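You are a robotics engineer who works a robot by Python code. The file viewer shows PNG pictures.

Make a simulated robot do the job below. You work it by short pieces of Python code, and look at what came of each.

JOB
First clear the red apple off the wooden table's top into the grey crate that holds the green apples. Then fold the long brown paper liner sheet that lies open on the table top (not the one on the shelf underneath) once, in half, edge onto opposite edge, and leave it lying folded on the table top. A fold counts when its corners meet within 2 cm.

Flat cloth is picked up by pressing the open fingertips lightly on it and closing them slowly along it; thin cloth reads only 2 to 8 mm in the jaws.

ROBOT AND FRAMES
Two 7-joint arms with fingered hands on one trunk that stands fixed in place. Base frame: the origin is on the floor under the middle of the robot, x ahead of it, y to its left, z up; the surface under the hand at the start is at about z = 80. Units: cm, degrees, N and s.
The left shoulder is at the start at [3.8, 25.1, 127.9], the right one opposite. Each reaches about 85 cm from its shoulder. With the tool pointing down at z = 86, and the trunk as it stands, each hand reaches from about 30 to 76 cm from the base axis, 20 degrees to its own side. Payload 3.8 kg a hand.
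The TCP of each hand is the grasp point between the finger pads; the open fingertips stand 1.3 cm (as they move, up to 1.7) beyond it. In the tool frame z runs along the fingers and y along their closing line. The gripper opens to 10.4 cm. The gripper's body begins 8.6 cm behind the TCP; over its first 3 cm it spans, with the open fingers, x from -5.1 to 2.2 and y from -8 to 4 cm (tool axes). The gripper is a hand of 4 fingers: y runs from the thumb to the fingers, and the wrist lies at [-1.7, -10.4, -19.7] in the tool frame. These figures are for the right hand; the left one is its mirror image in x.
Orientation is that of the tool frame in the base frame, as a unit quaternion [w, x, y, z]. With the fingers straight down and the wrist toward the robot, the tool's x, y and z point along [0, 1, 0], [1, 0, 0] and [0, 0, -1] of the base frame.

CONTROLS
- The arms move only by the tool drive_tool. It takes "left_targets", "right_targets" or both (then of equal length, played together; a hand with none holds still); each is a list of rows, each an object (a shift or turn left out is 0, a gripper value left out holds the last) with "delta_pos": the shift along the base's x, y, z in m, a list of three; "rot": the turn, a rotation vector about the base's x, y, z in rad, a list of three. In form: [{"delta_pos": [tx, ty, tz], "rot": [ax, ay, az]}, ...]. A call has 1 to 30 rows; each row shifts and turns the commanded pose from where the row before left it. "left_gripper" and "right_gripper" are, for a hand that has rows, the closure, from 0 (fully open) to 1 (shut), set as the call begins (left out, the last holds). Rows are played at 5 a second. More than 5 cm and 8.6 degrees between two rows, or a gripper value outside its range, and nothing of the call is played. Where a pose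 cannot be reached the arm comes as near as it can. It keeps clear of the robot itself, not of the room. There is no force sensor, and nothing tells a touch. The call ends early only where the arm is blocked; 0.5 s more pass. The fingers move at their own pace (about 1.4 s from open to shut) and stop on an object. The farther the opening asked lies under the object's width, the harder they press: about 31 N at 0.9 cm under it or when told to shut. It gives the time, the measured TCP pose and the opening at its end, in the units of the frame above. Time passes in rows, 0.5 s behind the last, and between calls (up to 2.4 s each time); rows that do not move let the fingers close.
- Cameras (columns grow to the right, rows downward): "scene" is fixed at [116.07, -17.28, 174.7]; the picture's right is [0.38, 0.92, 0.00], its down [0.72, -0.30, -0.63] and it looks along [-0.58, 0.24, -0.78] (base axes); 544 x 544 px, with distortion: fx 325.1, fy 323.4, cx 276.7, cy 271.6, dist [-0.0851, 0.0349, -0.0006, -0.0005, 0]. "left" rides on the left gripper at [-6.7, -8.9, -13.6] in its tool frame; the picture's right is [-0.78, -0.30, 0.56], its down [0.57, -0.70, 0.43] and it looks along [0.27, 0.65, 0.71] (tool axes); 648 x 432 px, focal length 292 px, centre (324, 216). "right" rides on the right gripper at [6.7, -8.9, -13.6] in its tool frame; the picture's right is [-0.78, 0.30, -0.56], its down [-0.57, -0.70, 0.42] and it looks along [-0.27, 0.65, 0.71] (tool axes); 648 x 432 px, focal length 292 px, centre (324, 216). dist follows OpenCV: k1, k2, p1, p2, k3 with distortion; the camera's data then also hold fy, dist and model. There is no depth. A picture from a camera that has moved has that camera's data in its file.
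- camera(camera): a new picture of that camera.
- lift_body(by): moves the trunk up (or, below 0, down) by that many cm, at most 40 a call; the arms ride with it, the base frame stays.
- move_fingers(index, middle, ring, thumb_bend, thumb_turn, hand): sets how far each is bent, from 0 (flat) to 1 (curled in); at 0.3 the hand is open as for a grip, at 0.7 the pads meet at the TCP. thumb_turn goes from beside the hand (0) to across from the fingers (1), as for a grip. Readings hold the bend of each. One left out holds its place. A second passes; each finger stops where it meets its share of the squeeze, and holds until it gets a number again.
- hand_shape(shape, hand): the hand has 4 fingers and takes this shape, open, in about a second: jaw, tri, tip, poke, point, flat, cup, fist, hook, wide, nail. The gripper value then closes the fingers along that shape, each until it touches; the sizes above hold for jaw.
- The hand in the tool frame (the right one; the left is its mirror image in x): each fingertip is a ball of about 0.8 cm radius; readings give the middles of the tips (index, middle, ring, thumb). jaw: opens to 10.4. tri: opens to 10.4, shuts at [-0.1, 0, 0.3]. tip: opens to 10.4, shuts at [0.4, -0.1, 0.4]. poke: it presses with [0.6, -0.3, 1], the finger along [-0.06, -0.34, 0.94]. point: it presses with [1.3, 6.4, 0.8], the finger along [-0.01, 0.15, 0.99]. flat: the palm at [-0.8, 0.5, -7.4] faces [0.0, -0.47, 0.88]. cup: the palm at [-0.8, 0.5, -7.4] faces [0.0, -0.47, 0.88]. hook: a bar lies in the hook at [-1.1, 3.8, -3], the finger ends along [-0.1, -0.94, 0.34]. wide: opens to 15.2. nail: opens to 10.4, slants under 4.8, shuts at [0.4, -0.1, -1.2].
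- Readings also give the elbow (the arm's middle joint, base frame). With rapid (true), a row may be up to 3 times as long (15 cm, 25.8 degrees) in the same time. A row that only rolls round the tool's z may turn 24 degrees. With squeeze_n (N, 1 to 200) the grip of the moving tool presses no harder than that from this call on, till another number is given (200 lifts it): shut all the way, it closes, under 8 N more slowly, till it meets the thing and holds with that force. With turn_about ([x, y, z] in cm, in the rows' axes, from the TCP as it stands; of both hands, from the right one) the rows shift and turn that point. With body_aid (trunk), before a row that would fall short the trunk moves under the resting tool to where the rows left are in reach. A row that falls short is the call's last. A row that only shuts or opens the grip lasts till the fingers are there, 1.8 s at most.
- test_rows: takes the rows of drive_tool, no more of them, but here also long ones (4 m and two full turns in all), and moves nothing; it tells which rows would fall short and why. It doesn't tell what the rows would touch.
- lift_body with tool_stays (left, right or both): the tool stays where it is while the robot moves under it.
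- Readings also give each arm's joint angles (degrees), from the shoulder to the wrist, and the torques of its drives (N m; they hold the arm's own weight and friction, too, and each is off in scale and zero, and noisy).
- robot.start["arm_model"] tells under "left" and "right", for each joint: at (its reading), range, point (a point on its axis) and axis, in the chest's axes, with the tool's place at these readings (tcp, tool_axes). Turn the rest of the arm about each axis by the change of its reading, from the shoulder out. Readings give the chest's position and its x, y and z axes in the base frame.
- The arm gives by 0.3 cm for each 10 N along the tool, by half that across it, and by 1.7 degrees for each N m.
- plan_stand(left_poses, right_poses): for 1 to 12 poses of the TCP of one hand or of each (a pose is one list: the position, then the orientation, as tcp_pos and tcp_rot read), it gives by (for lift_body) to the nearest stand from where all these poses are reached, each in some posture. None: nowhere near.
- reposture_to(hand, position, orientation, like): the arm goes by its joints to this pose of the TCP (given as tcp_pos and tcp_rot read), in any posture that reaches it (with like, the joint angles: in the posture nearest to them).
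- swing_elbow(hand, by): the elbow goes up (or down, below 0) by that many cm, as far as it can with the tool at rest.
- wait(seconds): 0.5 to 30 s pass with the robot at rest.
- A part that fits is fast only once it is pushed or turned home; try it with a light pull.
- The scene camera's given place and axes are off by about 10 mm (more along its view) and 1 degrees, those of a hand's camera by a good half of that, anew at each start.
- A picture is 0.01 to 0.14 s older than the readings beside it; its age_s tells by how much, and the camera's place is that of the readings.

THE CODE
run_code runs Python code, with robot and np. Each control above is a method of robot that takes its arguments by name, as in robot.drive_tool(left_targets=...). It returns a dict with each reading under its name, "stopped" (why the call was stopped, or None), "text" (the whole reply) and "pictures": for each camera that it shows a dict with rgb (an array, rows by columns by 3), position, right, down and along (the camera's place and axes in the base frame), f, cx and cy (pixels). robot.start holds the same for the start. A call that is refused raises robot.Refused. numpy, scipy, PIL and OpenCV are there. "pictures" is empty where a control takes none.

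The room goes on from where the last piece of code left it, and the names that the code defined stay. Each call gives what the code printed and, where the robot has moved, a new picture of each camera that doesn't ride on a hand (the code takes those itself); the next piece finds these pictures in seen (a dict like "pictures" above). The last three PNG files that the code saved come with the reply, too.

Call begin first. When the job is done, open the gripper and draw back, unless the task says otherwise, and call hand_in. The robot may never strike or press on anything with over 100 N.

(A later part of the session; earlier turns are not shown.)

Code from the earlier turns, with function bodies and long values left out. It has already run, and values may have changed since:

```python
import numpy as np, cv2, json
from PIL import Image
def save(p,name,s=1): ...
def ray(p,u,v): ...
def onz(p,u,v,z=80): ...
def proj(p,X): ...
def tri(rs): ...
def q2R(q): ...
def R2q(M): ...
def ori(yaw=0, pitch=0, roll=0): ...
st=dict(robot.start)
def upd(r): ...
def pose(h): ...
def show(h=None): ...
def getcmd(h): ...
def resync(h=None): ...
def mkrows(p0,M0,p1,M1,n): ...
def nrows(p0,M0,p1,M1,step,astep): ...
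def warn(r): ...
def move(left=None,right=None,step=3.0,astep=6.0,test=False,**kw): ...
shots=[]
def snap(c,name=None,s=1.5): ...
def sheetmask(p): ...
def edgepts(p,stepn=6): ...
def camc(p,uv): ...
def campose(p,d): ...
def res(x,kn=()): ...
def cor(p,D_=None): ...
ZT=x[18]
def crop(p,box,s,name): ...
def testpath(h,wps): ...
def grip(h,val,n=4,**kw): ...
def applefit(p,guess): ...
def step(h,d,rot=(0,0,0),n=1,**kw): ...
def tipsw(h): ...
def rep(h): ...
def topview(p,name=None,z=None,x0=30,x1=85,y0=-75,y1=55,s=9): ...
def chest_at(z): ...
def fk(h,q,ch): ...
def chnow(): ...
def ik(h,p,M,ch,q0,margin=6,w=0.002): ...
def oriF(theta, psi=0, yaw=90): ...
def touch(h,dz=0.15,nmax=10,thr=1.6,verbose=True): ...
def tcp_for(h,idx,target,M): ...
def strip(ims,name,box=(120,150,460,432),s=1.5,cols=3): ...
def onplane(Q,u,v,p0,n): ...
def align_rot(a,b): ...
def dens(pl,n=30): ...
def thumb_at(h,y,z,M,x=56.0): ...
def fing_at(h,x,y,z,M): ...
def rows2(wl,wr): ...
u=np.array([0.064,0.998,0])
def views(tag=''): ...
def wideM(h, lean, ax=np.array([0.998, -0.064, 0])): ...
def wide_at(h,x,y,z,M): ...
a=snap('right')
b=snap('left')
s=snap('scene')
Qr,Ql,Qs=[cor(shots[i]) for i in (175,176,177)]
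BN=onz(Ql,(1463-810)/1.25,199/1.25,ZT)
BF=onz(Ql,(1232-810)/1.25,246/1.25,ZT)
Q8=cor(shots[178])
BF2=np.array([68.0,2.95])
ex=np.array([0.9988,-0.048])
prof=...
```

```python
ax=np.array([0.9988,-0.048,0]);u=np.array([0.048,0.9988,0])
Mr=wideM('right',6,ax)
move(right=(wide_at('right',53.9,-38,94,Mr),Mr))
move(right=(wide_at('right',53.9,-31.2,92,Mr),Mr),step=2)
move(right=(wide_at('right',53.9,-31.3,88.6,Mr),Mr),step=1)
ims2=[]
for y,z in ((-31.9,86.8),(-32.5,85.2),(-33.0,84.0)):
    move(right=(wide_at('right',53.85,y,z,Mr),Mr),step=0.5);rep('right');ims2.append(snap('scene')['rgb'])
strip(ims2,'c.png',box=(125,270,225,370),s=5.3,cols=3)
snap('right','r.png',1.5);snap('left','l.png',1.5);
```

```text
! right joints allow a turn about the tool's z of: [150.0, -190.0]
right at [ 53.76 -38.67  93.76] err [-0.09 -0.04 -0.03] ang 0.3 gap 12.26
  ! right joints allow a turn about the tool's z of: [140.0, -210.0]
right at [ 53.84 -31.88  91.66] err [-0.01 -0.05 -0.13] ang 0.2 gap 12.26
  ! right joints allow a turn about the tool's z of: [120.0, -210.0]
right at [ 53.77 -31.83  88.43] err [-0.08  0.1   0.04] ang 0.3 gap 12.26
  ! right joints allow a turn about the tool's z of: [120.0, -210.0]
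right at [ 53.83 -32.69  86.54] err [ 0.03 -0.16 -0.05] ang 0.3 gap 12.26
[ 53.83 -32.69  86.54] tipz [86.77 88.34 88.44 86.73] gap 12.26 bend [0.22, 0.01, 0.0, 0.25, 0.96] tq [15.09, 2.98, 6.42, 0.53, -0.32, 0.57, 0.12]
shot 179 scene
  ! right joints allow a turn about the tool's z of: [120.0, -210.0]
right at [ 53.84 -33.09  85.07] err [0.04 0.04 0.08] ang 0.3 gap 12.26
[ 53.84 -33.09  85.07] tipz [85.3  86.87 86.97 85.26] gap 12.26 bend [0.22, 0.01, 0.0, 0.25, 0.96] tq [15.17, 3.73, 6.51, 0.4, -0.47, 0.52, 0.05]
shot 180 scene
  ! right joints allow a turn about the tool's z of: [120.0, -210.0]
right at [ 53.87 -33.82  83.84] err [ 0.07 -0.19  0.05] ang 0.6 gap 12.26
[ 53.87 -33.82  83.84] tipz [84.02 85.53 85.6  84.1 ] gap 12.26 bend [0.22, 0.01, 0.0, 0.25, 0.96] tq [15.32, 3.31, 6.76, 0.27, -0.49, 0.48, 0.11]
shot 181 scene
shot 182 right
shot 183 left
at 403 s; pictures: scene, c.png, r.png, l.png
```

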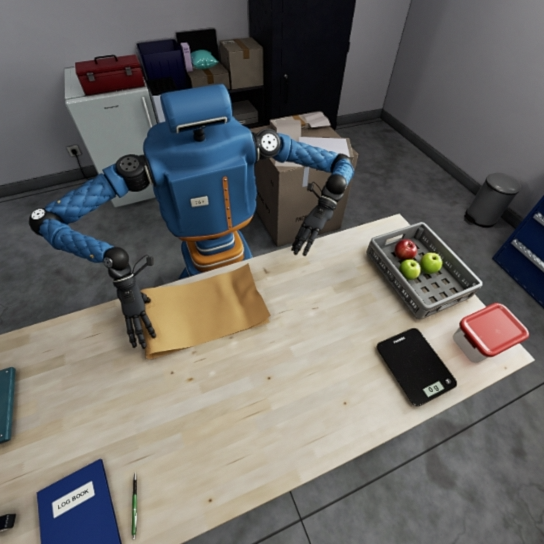

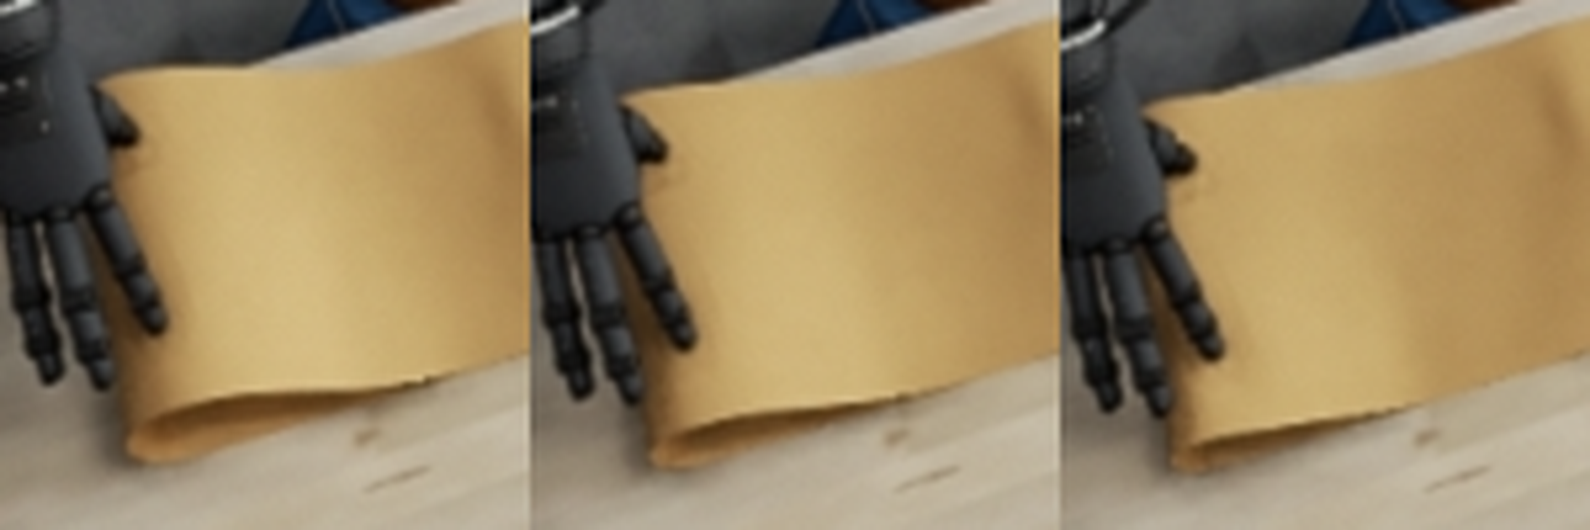

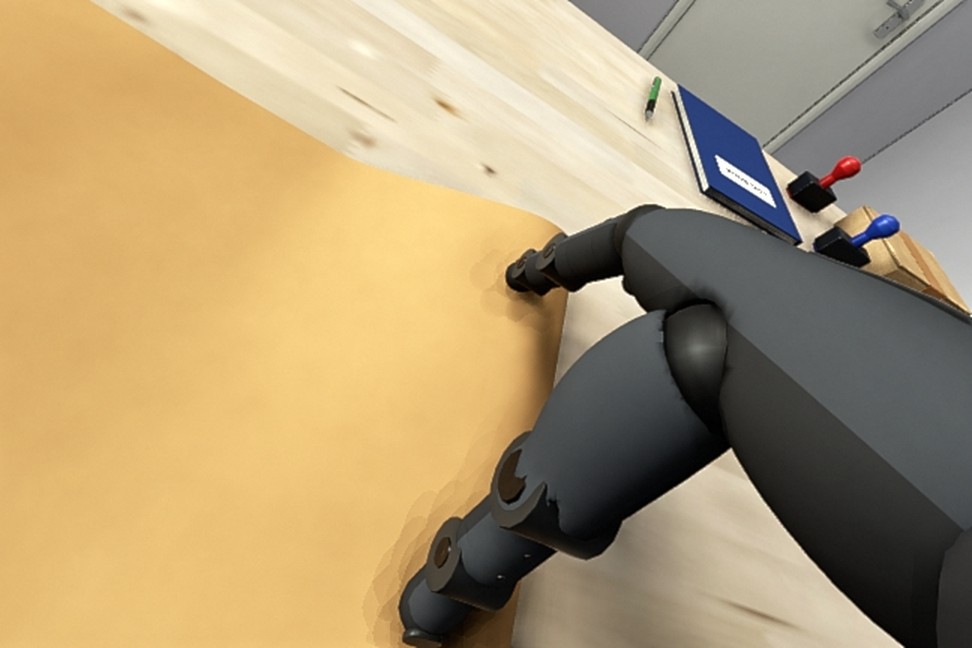

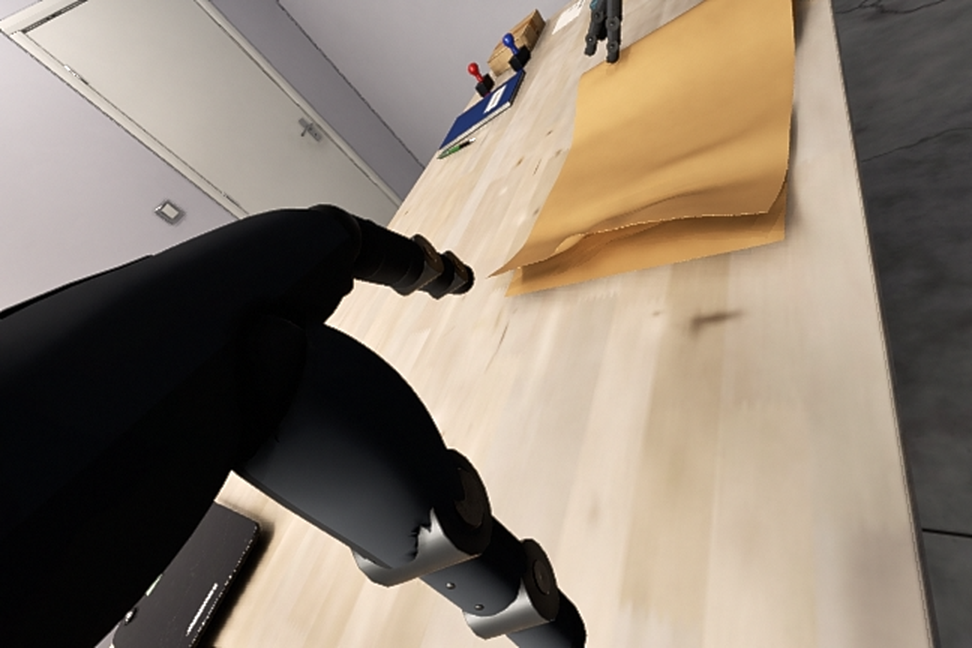

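```python
def avgscene(n=4):
    ps=[robot.camera(camera='scene')['pictures']['scene'] for _ in range(n)]
    p=dict(ps[0]);p['cam']='scene';p['rgb']=np.mean([q['rgb'].astype(float) for q in ps],0).round().astype(np.uint8);return p
def sideview(p,name,p0,ex_,y0=-42,y1=-18,z0=78,z1=90,s=45):
    q=cor(p);ys=np.arange(y0,y1,1/s);zs=np.arange(z1,z0,-1/s);Y,Z=np.meshgrid(ys,zs)
    X=p0[0]-(Y-p0[1])*ex_[1]/ex_[0]
    Pw=np.stack([X,Y,Z],-1)-q['position'];c=np.stack([Pw@q['right'],Pw@q['down'],Pw@q['along']],-1)
    a=c[...,0]/c[...,2];b=c[...,1]/c[...,2]
    if q.get('dist') is not None:
        k1,k2,p1,p2,k3=q['dist'];r2=a*a+b*b;f=1+k1*r2+k2*r2*r2;a,b=a*f+2*p1*a*b+p2*(r2+2*a*a),b*f+p1*(r2+2*b*b)+2*p2*a*b
    im=cv2.remap(p['rgb'],(q['cx']+q['f']*a-.5).astype(np.float32),(q['cy']+q.get('fy',q['f'])*b-.5).astype(np.float32),cv2.INTER_LANCZOS4)
    for yy in range(int(y0)+1,int(y1)):
        for zz in range(int(z0)+1,int(z1)):
            if yy%2==0 and zz%2==0: cv2.circle(im,(int((yy-y0)*s),int((z1-zz)*s)),1,(0,0,255),-1)
        if yy%2==0: cv2.putText(im,str(yy),(int((yy-y0)*s)-14,14),0,0.45,(0,0,255),1)
    for zz in range(int(z0)+2,int(z1),2): cv2.putText(im,str(zz),(2,int((z1-zz)*s)+4),0,0.45,(0,0,255),1)
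    if name: Image.fromarray(im).save(name)
    return im
sideview(avgscene(),'c.png',BF2,ex);
```

```text
at 403 s; pictures: c.png
```

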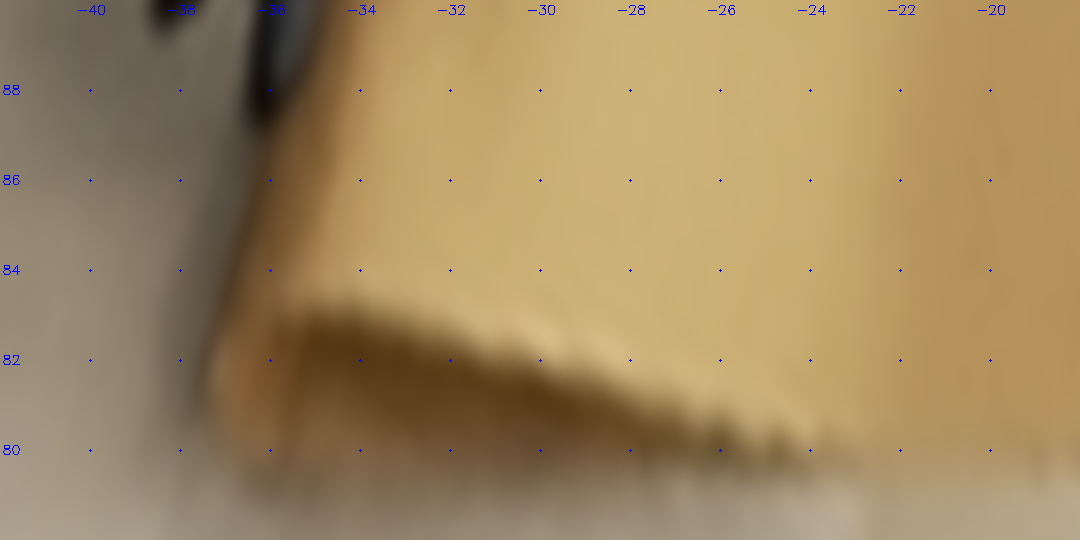

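```python
ims=[]
for y,z in ((-33.6,82.9),(-33.9,82.0),(-34.0,81.4)):
    move(right=(wide_at('right',53.8,y,z,Mr),Mr),step=0.4);rep('right');ims.append(sideview(avgscene(2),None,BF2,ex,z1=86,s=40))
    if st['right_joint torques'][0]<11: break
Image.fromarray(np.vstack(ims)).save('c.png')
snap('right','r.png',1.5);snap('left','l.png',1.5);
```

```text
! right joints allow a turn about the tool's z of: [120.0, -210.0]
right at [ 53.64 -34.05  82.51] err [-0.11  0.18 -0.18] ang 0.4 gap 12.25
[ 53.64 -34.05  82.51] tipz [82.71 84.27 84.37 82.73] gap 12.25 bend [0.22, 0.01, 0.0, 0.25, 0.96] tq [15.58, 3.42, 6.15, 0.56, -0.48, 0.46, 0.04]
  ! right joints allow a turn about the tool's z of: [120.0, -210.0]
right at [ 53.8  -34.49  81.81] err [0.05 0.04 0.02] ang 0.2 gap 12.26
[ 53.8  -34.49  81.81] tipz [82.03 83.58 83.66 82.02] gap 12.26 bend [0.22, 0.01, 0.0, 0.25, 0.96] tq [14.1, 4.2, 6.14, 0.16, -0.49, 0.58, 0.06]
  ! right joints allow a turn about the tool's z of: [120.0, -210.0]
right at [ 53.73 -34.67  81.17] err [-0.02 -0.04 -0.02] ang 0.4 gap 12.26
[ 53.73 -34.67  81.17] tipz [81.36 82.92 83.03 81.4 ] gap 12.26 bend [0.22, 0.01, 0.0, 0.25, 0.96] tq [15.59, 3.45, 6.42, 0.64, -0.43, 0.44, 0.08]
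shot 184 right
shot 185 left
at 406 s; pictures: scene, c.png, r.png, l.png
```

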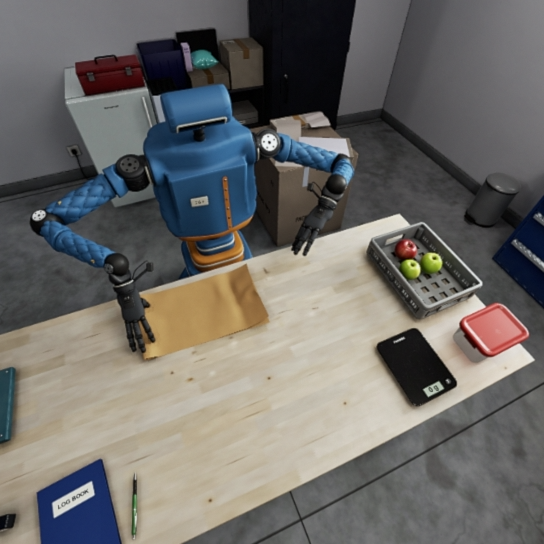

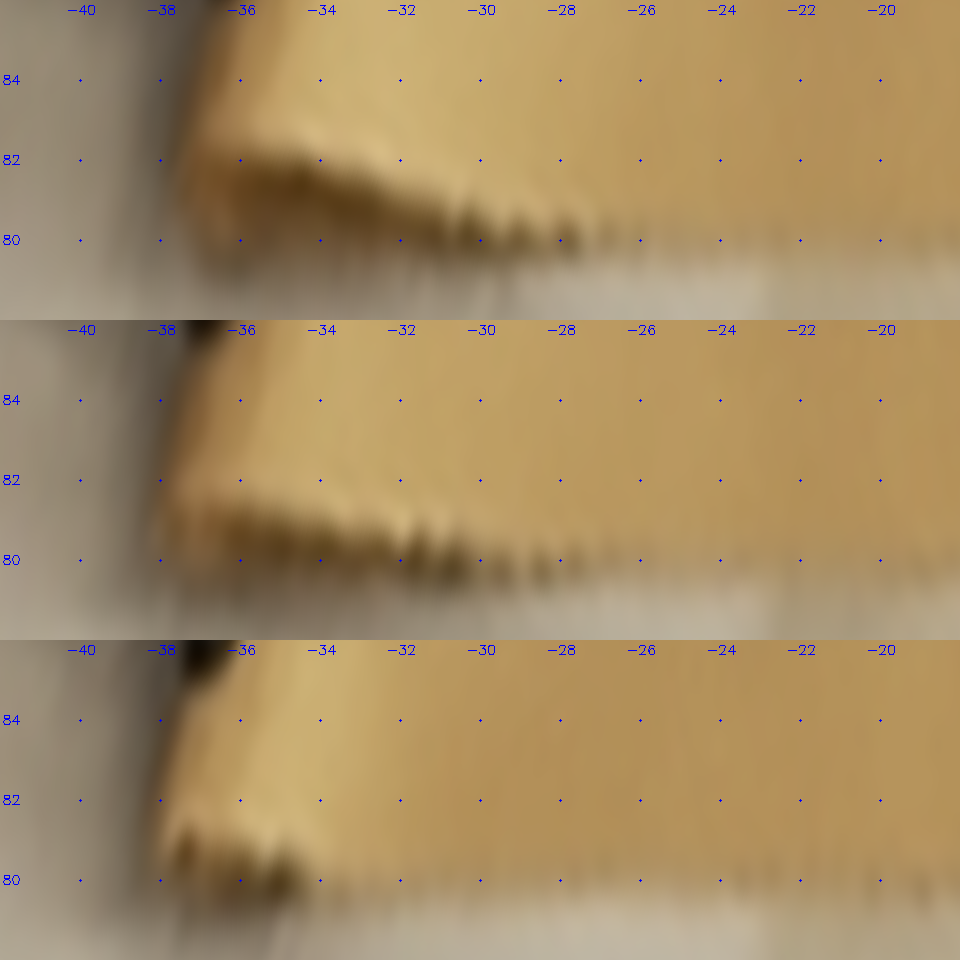

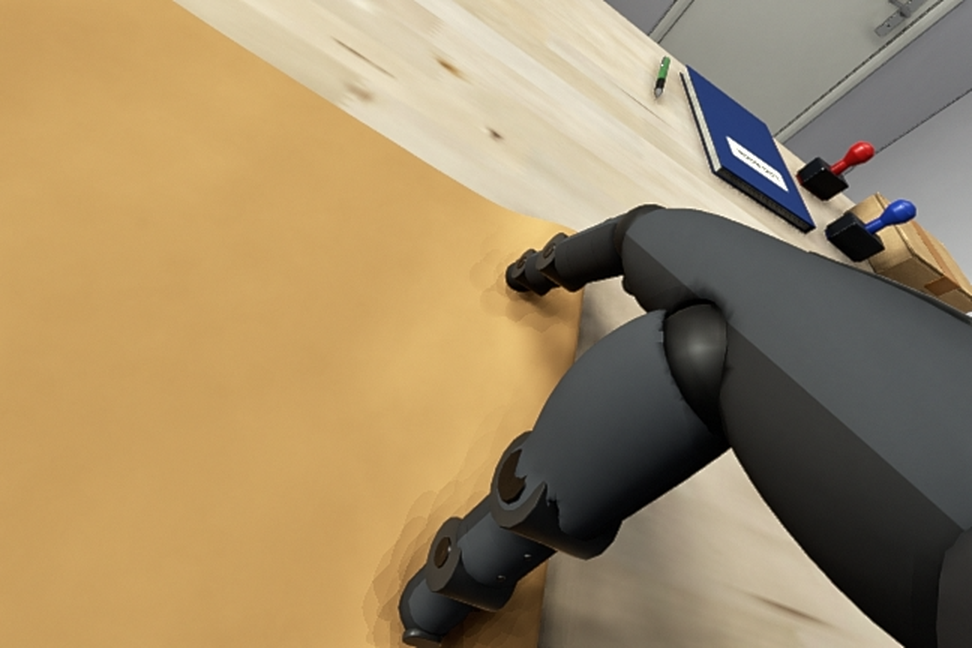

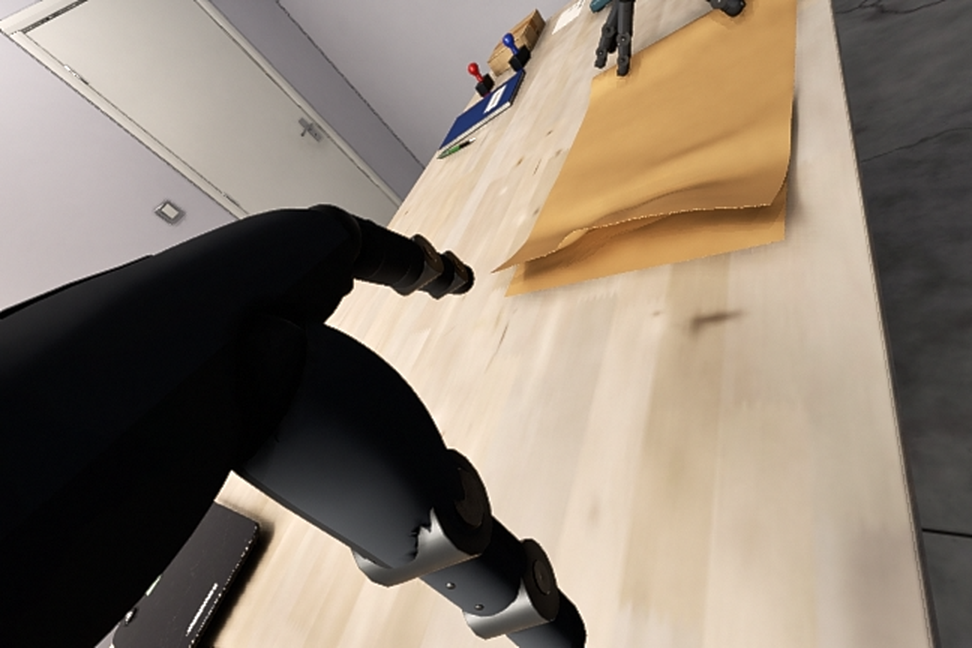

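```python
step('right',[0,0,2],n=4);step('right',[0,0,8],n=5)
move(right=([50,-27,100],ori(45,5)))
a=snap('right');b=snap('left');strip([a['rgb'],b['rgb']],'m.png',box=(0,0,648,432),s=1.25,cols=2)
s=avgscene(3);shots.append(s);crop(s,(130,240,300,370),6,'c.png');sideview(s,'d.png',BF2,ex,y1=8,s=25);print(len(shots))
```

```text
! right joints allow a turn about the tool's z of: [180.0, -170.0]
right at [ 49.93 -27.02 100.19] err [-0.07 -0.02  0.19] ang 0.3 gap 12.25
shot 186 right
shot 187 left
189
at 411 s; pictures: scene, m.png, c.png, d.png
```

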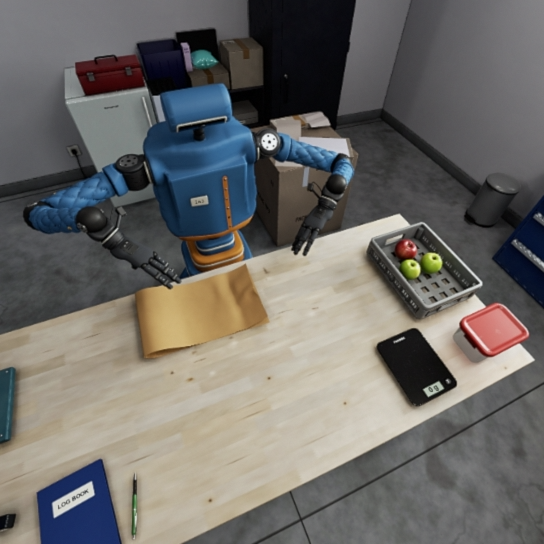

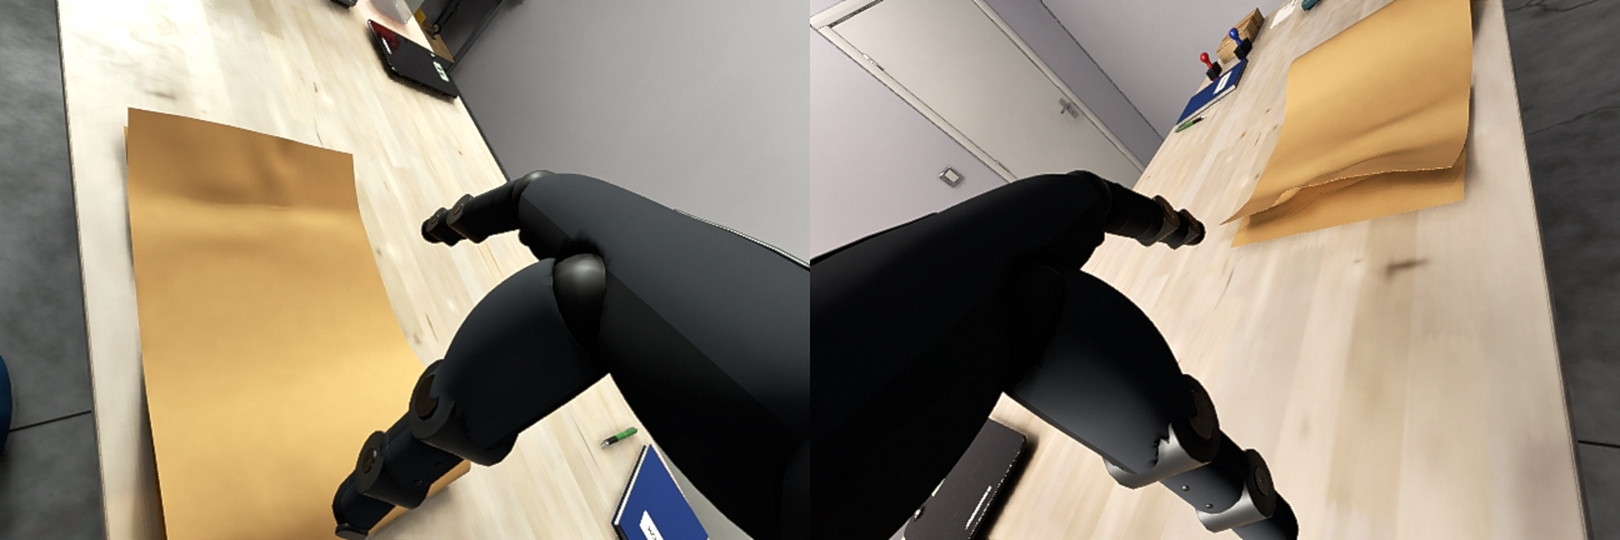

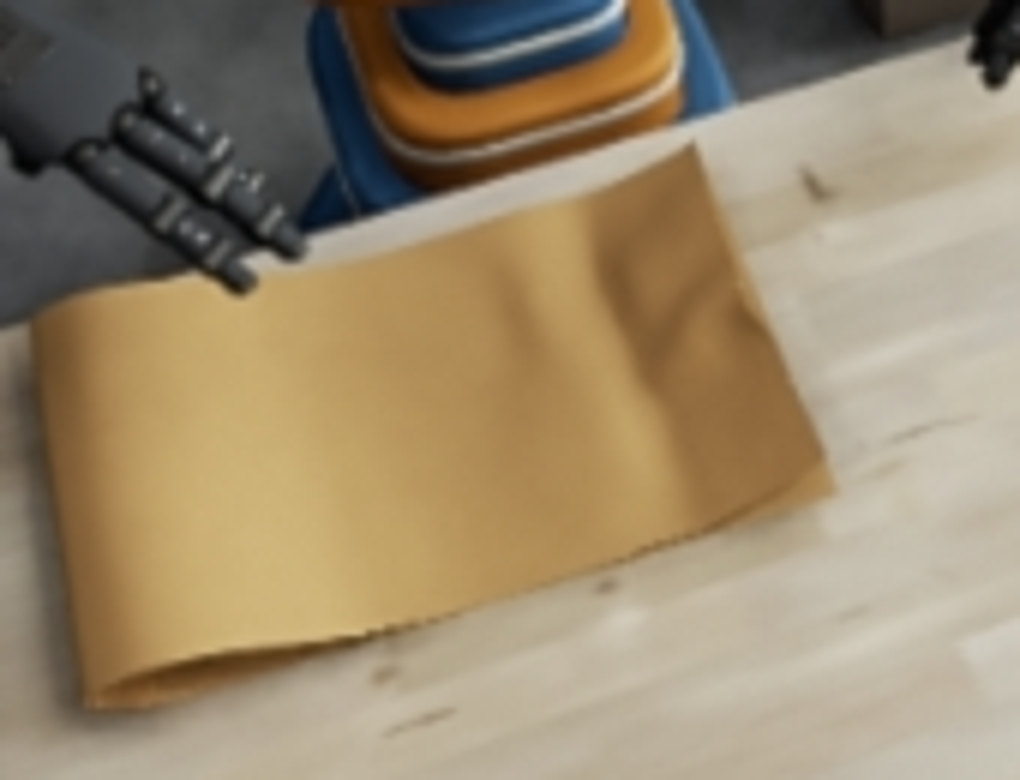

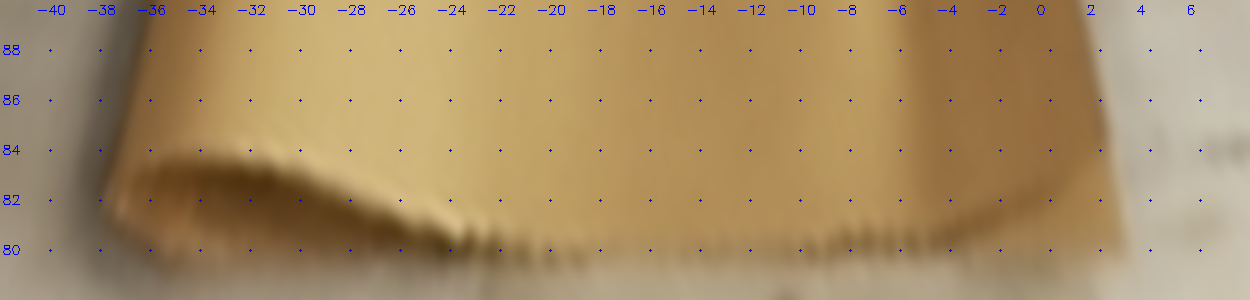

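```python
Qr,Ql,Qs=[cor(shots[i]) for i in (186,187,188)]
print(onz(Ql,(1463-810)/1.25,200/1.25,ZT),onz(Ql,(1231-810)/1.25,246/1.25,ZT))
print('near',tri([ray(Qr,128/1.25,107/1.25),ray(Qs,130+695/6,240+141/6)]),'far',tri([ray(Qr,352/1.25,154/1.25),ray(Qs,130+826/6,240+459/6),ray(Ql,(1220-810)/1.25,224/1.25)]))
move(right=(wide_at('right',53.8,-34.5,92,Mr),Mr))
move(right=(wide_at('right',53.8,-35.0,85,Mr),Mr),step=1.5)
move(right=(wide_at('right',53.7,-36.2,81.7,Mr),Mr),step=0.5)
print(touch('right',nmax=8,thr=2.0))
sideview(avgscene(2),'d.png',BF2,ex,y1=8,s=25);snap('right','r.png',1.5);
```

```text
[43.28  4.1  79.92] [68.28  2.59 79.92]
near (array([43.12,  3.73, 82.87]), [0.01, 0.01]) far (array([67.37,  2.49, 83.47]), [0.15, 0.22, 0.19])
  ! right joints allow a turn about the tool's z of: [130.0, -200.0]
right at [ 53.61 -35.13  91.66] err [-0.14  0.   -0.13] ang 0.4 gap 12.25
  ! right joints allow a turn about the tool's z of: [130.0, -200.0]
right at [ 53.83 -35.8   84.74] err [ 0.08 -0.17 -0.05] ang 0.3 gap 12.25
  ! right joints allow a turn about the tool's z of: [130.0, -200.0]
right at [ 53.65 -36.77  81.46] err [ 0.    0.06 -0.03] ang 0.3 gap 12.25
[ 53.72 -36.74  81.34] tipz [81.57 83.14 83.23 81.53] gap 12.25 bend [0.22, 0.01, 0.0, 0.25, 0.96] tq [13.94, 3.95, 6.38, 0.33, -0.42, 0.57, 0.14]
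[ 53.79 -36.75  81.07] tipz [81.3  82.87 82.96 81.26] gap 12.25 bend [0.22, 0.01, 0.0, 0.25, 0.96] tq [14.08, 3.79, 6.43, 0.05, -0.44, 0.52, 0.14]
[ 53.68 -36.71  80.91] tipz [81.14 82.71 82.8  81.1 ] gap 12.25 bend [0.23, 0.01, 0.0, 0.25, 0.96] tq [13.97, 4.28, 6.37, 0.14, -0.48, 0.56, 0.07]
[ 53.68 -36.76  80.88] tipz [81.11 82.68 82.77 81.07] gap 12.25 bend [0.22, 0.01, 0.0, 0.25, 0.96] tq [14.0, 3.63, 6.3, 0.6, -0.41, 0.58, 0.09]
[ 53.76 -36.84  80.7 ] tipz [80.93 82.5  82.59 80.89] gap 12.25 bend [0.22, 0.01, 0.0, 0.25, 0.96] tq [13.98, 3.74, 6.44, 0.57, -0.41, 0.53, 0.14]
[ 53.68 -36.67  80.59] tipz [80.82 82.39 82.48 80.78] gap 12.29 bend [0.22, 0.01, 0.0, 0.25, 0.97] tq [13.76, 3.59, 6.12, 0.28, -0.18, 0.45, 0.05]
[ 53.68 -36.71  80.55] tipz [80.78 82.34 82.42 80.74] gap 12.3 bend [0.23, 0.01, 0.0, 0.25, 0.96] tq [11.38, 3.69, 5.36, 0.17, -0.19, 0.29, -0.04]
True
shot 189 right
at 420 s; pictures: scene, d.png, r.png
```

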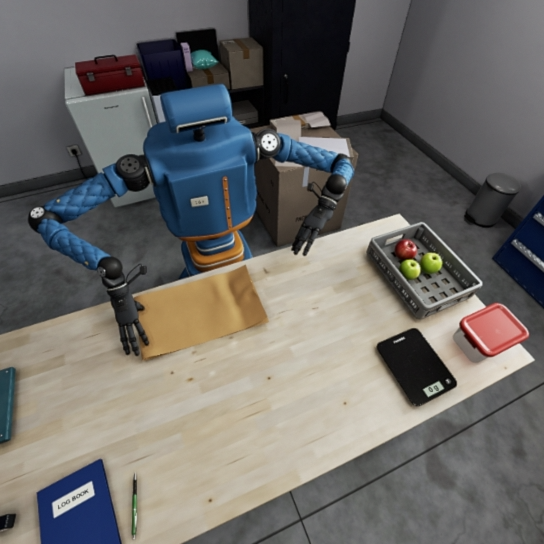

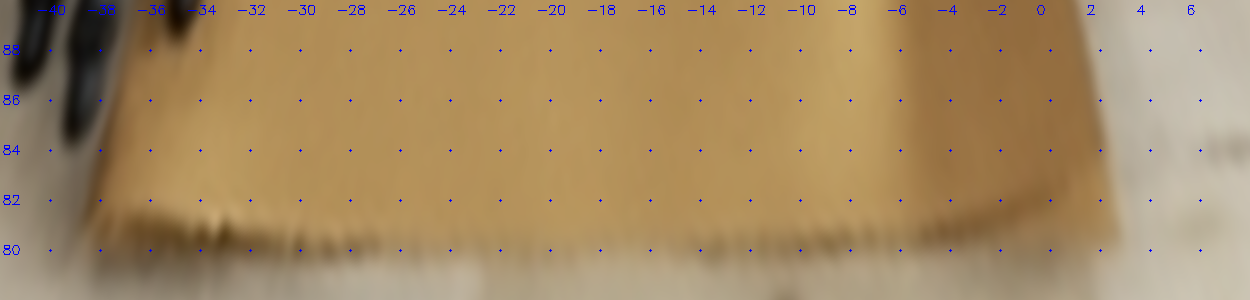

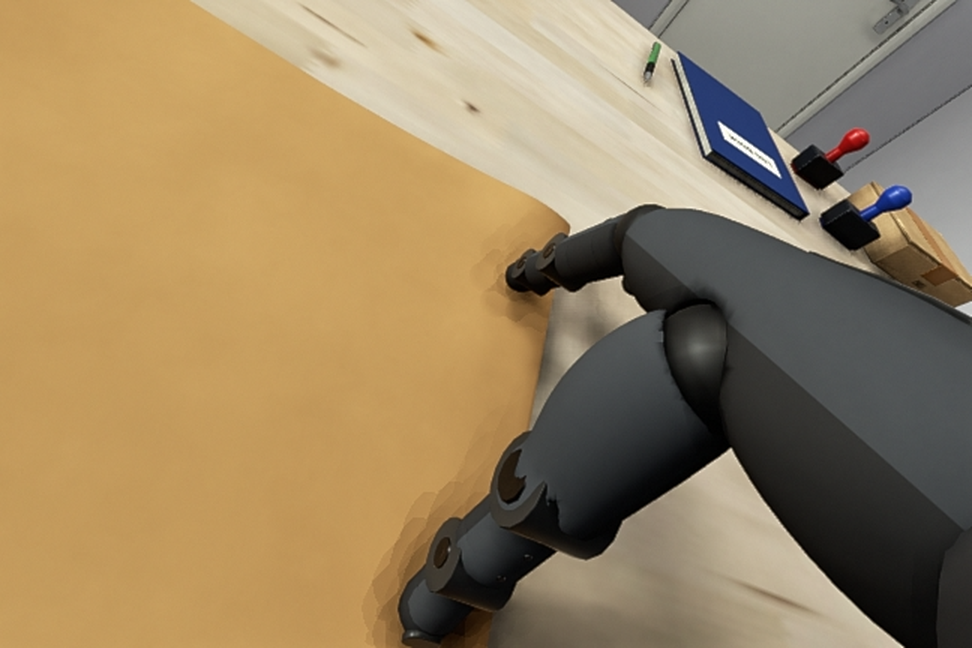

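```python
for dx in (-3.8,3.8):
    step('right',[0,0,2],n=3);step('right',[0,0.5,2.5],n=2)
    c=np.array([53.7,-36.2])+ax[:2]*dx
    move(right=(wide_at('right',c[0],c[1]+0.6,85,Mr),Mr),step=1.5)
    move(right=(wide_at('right',c[0],c[1],81.3,Mr),Mr),step=0.5)
    print(touch('right',nmax=6,thr=1.8,verbose=False));rep('right')
step('right',[0,0,2],n=4);step('right',[0,0,8],n=5)
move(right=([50,-27,100],ori(45,5)))
a=snap('right');b=snap('left');strip([a['rgb'],b['rgb']],'m.png',box=(0,0,648,432),s=1.25,cols=2)
s=avgscene(3);shots.append(s);crop(s,(130,240,300,370),6,'c.png');sideview(s,'d.png',BF2,ex,y1=8,s=25);print(len(shots))
```

```text
! right joints allow a turn about the tool's z of: [120.0, -210.0]
right at [ 49.66 -36.07  84.53] err [-0.19 -0.02 -0.26] ang 0.3 gap 12.29
  ! right joints allow a turn about the tool's z of: [120.0, -210.0]
right at [ 50.13 -36.48  81.2 ] err [0.28 0.17 0.11] ang 0.5 gap 12.29
True
[ 50.03 -36.6   80.51] tipz [80.71 82.2  82.29 80.89] gap 12.34 bend [0.23, 0.01, 0.0, 0.25, 0.96] tq [8.21, 4.64, 4.46, -0.29, -0.12, 0.21, -0.03]
  ! right joints allow a turn about the tool's z of: [140.0, -190.0]
right at [ 57.48 -36.51  84.66] err [ 0.09 -0.04 -0.05] ang 0.2 gap 12.31
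  ! right joints allow a turn about the tool's z of: [140.0, -190.0]
right at [ 57.4  -37.13  81.02] err [ 0.01 -0.06  0.01] ang 0.1 gap 12.25
True
[ 57.41 -37.06  80.55] tipz [80.78 82.27 82.36 80.92] gap 12.34 bend [0.23, 0.01, 0.0, 0.24, 0.96] tq [13.8, 3.26, 6.01, -0.01, -0.38, 0.46, 0.11]
  ! right joints allow a turn about the tool's z of: [180.0, -170.0]
right at [ 50.   -27.09  99.97] err [ 0.   -0.09 -0.03] ang 0.4 gap 12.29
shot 190 right
shot 191 left
193
at 439 s; pictures: scene, m.png, c.png, d.png
```

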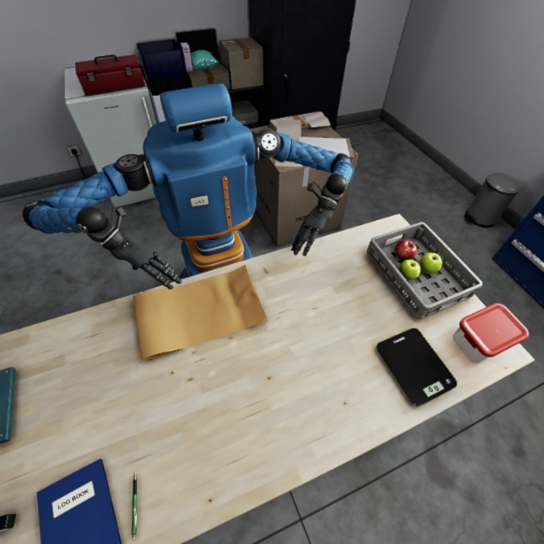

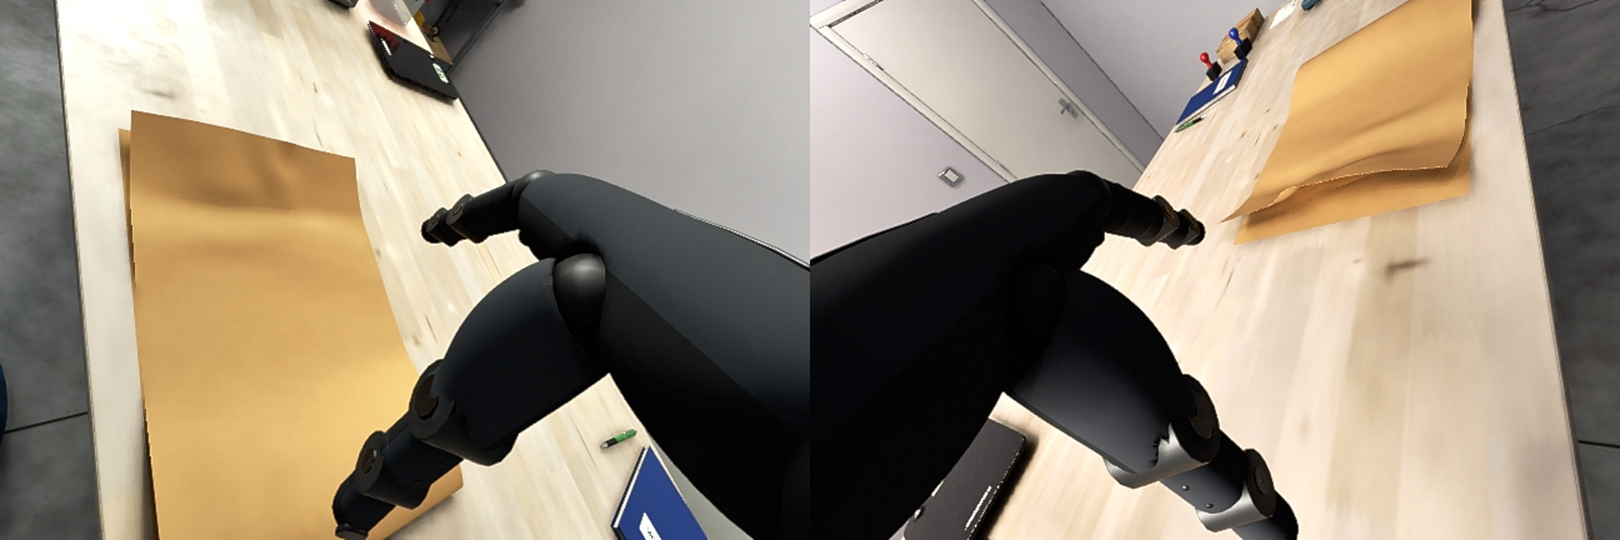

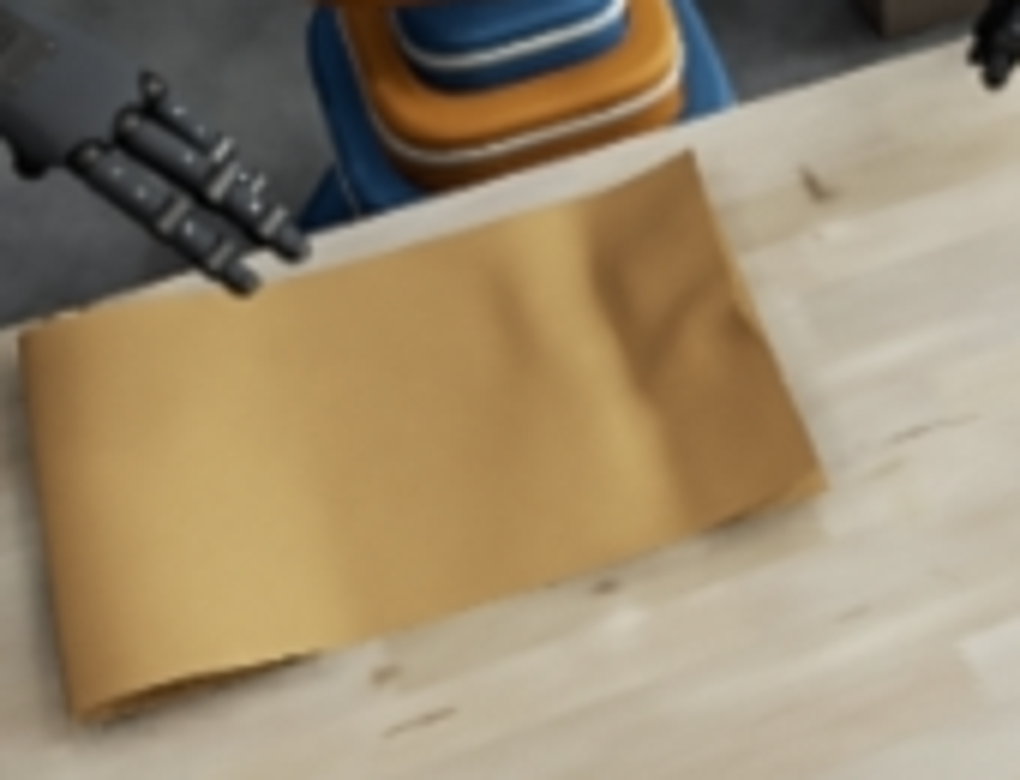

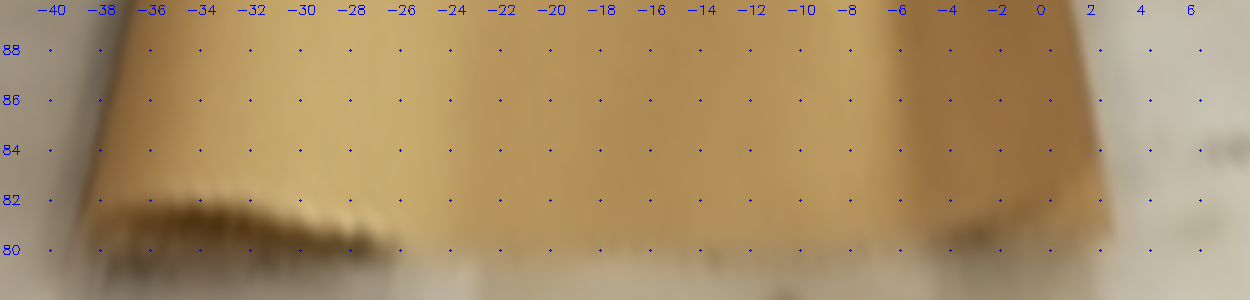

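```python
Qr,Ql,Qs=[cor(shots[i]) for i in (190,191,192)]
BN=onz(Ql,(1469-810)/1.25,195/1.25,ZT);BF=onz(Ql,(1234-810)/1.25,244/1.25,ZT);print(BN,BF)
print('near',tri([ray(Qr,132/1.25,110/1.25),ray(Qs,130+692/6,240+147/6)]),'far',tri([ray(Qr,355/1.25,158/1.25),ray(Qs,130+819/6,240+463/6),ray(Ql,(1221-810)/1.25,223/1.25)]))
print('fold',onz(Qs,130+19/6,240+334/6,81),onz(Qs,130+72/6,240+718/6,81))
def axv(deg): return np.array([np.cos(np.radians(deg)),np.sin(np.radians(deg)),0])
path=[(54.6,-17,-3),(62,-13,-3),(62,-10,20),(62,-7,45),(62,-4,70),(62,0,90),(51,0,90)]
wps=[(wide_at('right',54.6,-17,88,wideM('right',3,axv(-3))),wideM('right',3,axv(-3)))]+[(wide_at('right',x,y,80.8,wideM('right',3,axv(a))),wideM('right',3,axv(a))) for x,y,a in path]
testpath('right',wps);
```

```text
[42.89  3.69 79.92] [67.87  2.36 79.92]
near (array([43.54,  3.36, 82.85]), [0.03, 0.03]) far (array([67.63,  1.97, 83.4 ]), [0.14, 0.11, 0.18])
fold [ 40.5  -37.79  81.  ] [ 65.93 -38.78  81.  ]
every row is in reach
right fingertips at the last pose, as now bent (base frame): [[50.9, 7.0, 80.8], [53.7, 10.5, 82.3], [56.5, 9.4, 82.7], [51.0, -6.8, 80.8]]
at 439 s; pictures: scene
```

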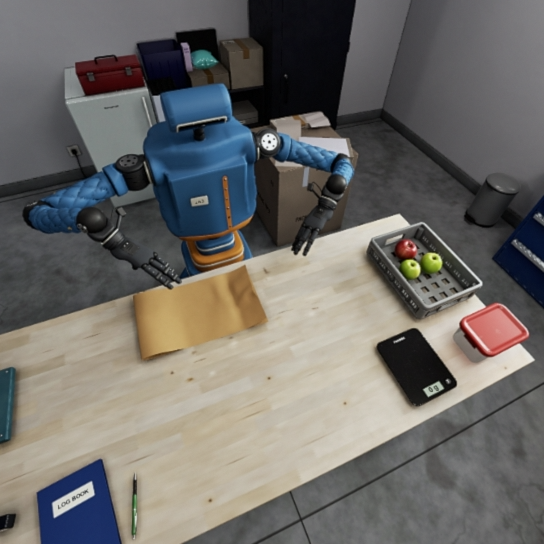

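```python
Mr=wideM('right',3,axv(-2.5))
move(left=([48,36,97],ori(-55,15)))
move(right=(wide_at('right',54.4,-17,88,Mr),Mr))
move(right=(wide_at('right',54.4,-17,81.3,Mr),Mr),step=1.2)
print(touch('right',nmax=7,thr=1.8,verbose=False));rep('right')
step('right',[7.4,4,0],n=10);rep('right')
s=snap('scene');a=topview(s,x1=95,s=7)
step('right',[0,6,0],rot=[0,0,np.radians(45)],n=15);rep('right')
s=snap('scene');b=topview(s,x1=95,s=7);Image.fromarray(np.vstack([a,b])).save('t.png')
```

```text
! left joints allow a turn about the tool's z of: [150.0, -50.0]
left at [48.03 35.83 96.97] err [ 0.03 -0.17 -0.03] ang 0.4 gap 12.28
  ! right joints allow a turn about the tool's z of: [100.0, -230.0]
right at [ 54.4  -17.6   87.75] err [ 0.04  0.11 -0.03] ang 0.2 gap 12.29
  ! right joints allow a turn about the tool's z of: [100.0, -230.0]
right at [ 54.21 -17.87  81.09] err [-0.15 -0.16  0.01] ang 0.4 gap 12.29
True
[ 54.33 -17.83  80.68] tipz [80.89 82.52 82.75 80.92] gap 12.3 bend [0.23, 0.01, 0.0, 0.25, 0.96] tq [17.41, 1.18, 5.6, 0.69, -0.5, 0.26, 0.07]
[ 61.77 -13.68  80.6 ] tipz [80.75 82.44 82.67 80.84] gap 12.3 bend [0.23, 0.01, 0.0, 0.25, 0.97] tq [21.32, 0.59, 5.75, 0.6, -0.5, 0.43, 0.06]
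shot 193 scene
[61.79 -7.77 80.65] tipz [80.9  82.51 82.74 80.95] gap 12.46 bend [0.22, 0.01, 0.0, 0.24, 0.96] tq [22.54, 0.62, 5.68, 1.23, -0.29, 0.47, 0.05]
shot 194 scene
at 452 s; pictures: scene, t.png
```

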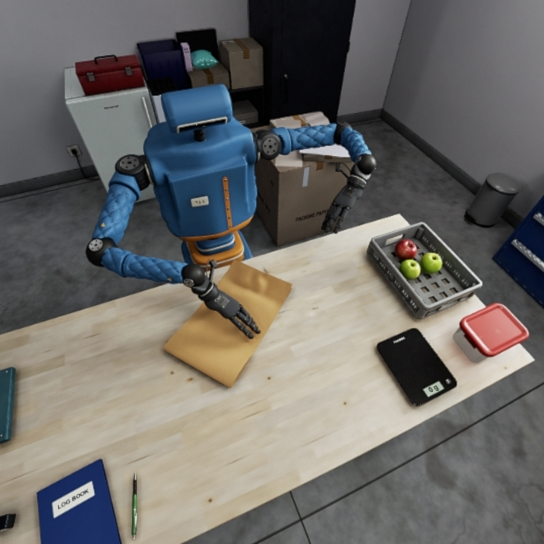

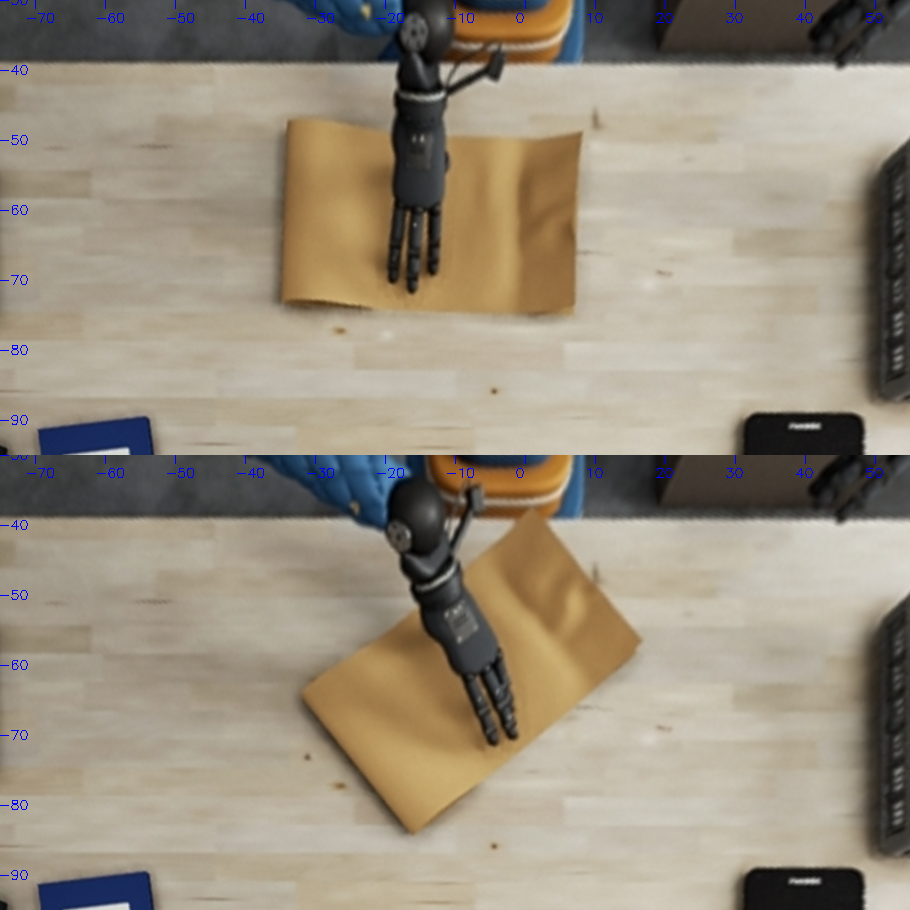

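```python
step('right',[0.5,7.5,0],rot=[0,0,np.radians(48.5)],n=16);rep('right')
s=snap('scene');a=topview(s,x1=95,s=7)
step('right',[0,0,2],n=3);step('right',[0,0,6],n=3)
move(right=([48,-27,88],ori(62,25)),left=([48,27,88],ori(-62,25)))
s=snap('scene');b=topview(s,x1=95,s=7);Image.fromarray(np.vstack([a,b])).save('t.png')
snap('right','r.png',1.5);snap('left','l.png',1.5);show()
```

```text
[62.24 -0.25 80.59] tipz [80.84 82.43 82.64 80.89] gap 12.47 bend [0.22, 0.01, 0.0, 0.23, 0.96] tq [25.91, -0.27, 4.84, 1.03, 0.44, 0.34, -0.05]
shot 195 scene
  ! left joints allow a turn about the tool's z of: [160.0, -20.0]
  ! right joints allow a turn about the tool's z of: [10.0, -160.0]
left at [47.96 27.01 88.11] err [-0.04  0.01  0.11] ang 0.2 gap 12.28
right at [ 48.12 -27.07  88.04] err [ 0.12 -0.07  0.04] ang 0.4 gap 12.32
shot 196 scene
shot 197 right
shot 198 left
left [47.96, 27.01, 88.11] [0.21, 0.947, 0.238, 0.052] gap 12.28 elb [13.8, 56.32, 100.87] q [25.8, 76.9, -19.6, 117.3, 119.2, -42.3, -49.5]
right [48.12, -27.07, 88.04] [0.055, 0.235, 0.948, 0.209] gap 12.32 elb [14.48, -56.89, 105.93] q [60.7, 84.0, -60.2, 117.0, 131.4, -34.6, -59.2]
t 462.0 chest [7.26, 0.04, 108.7] [0.9822, -0.0001, -0.188]
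at 462 s; pictures: scene, t.png, r.png, l.png
```

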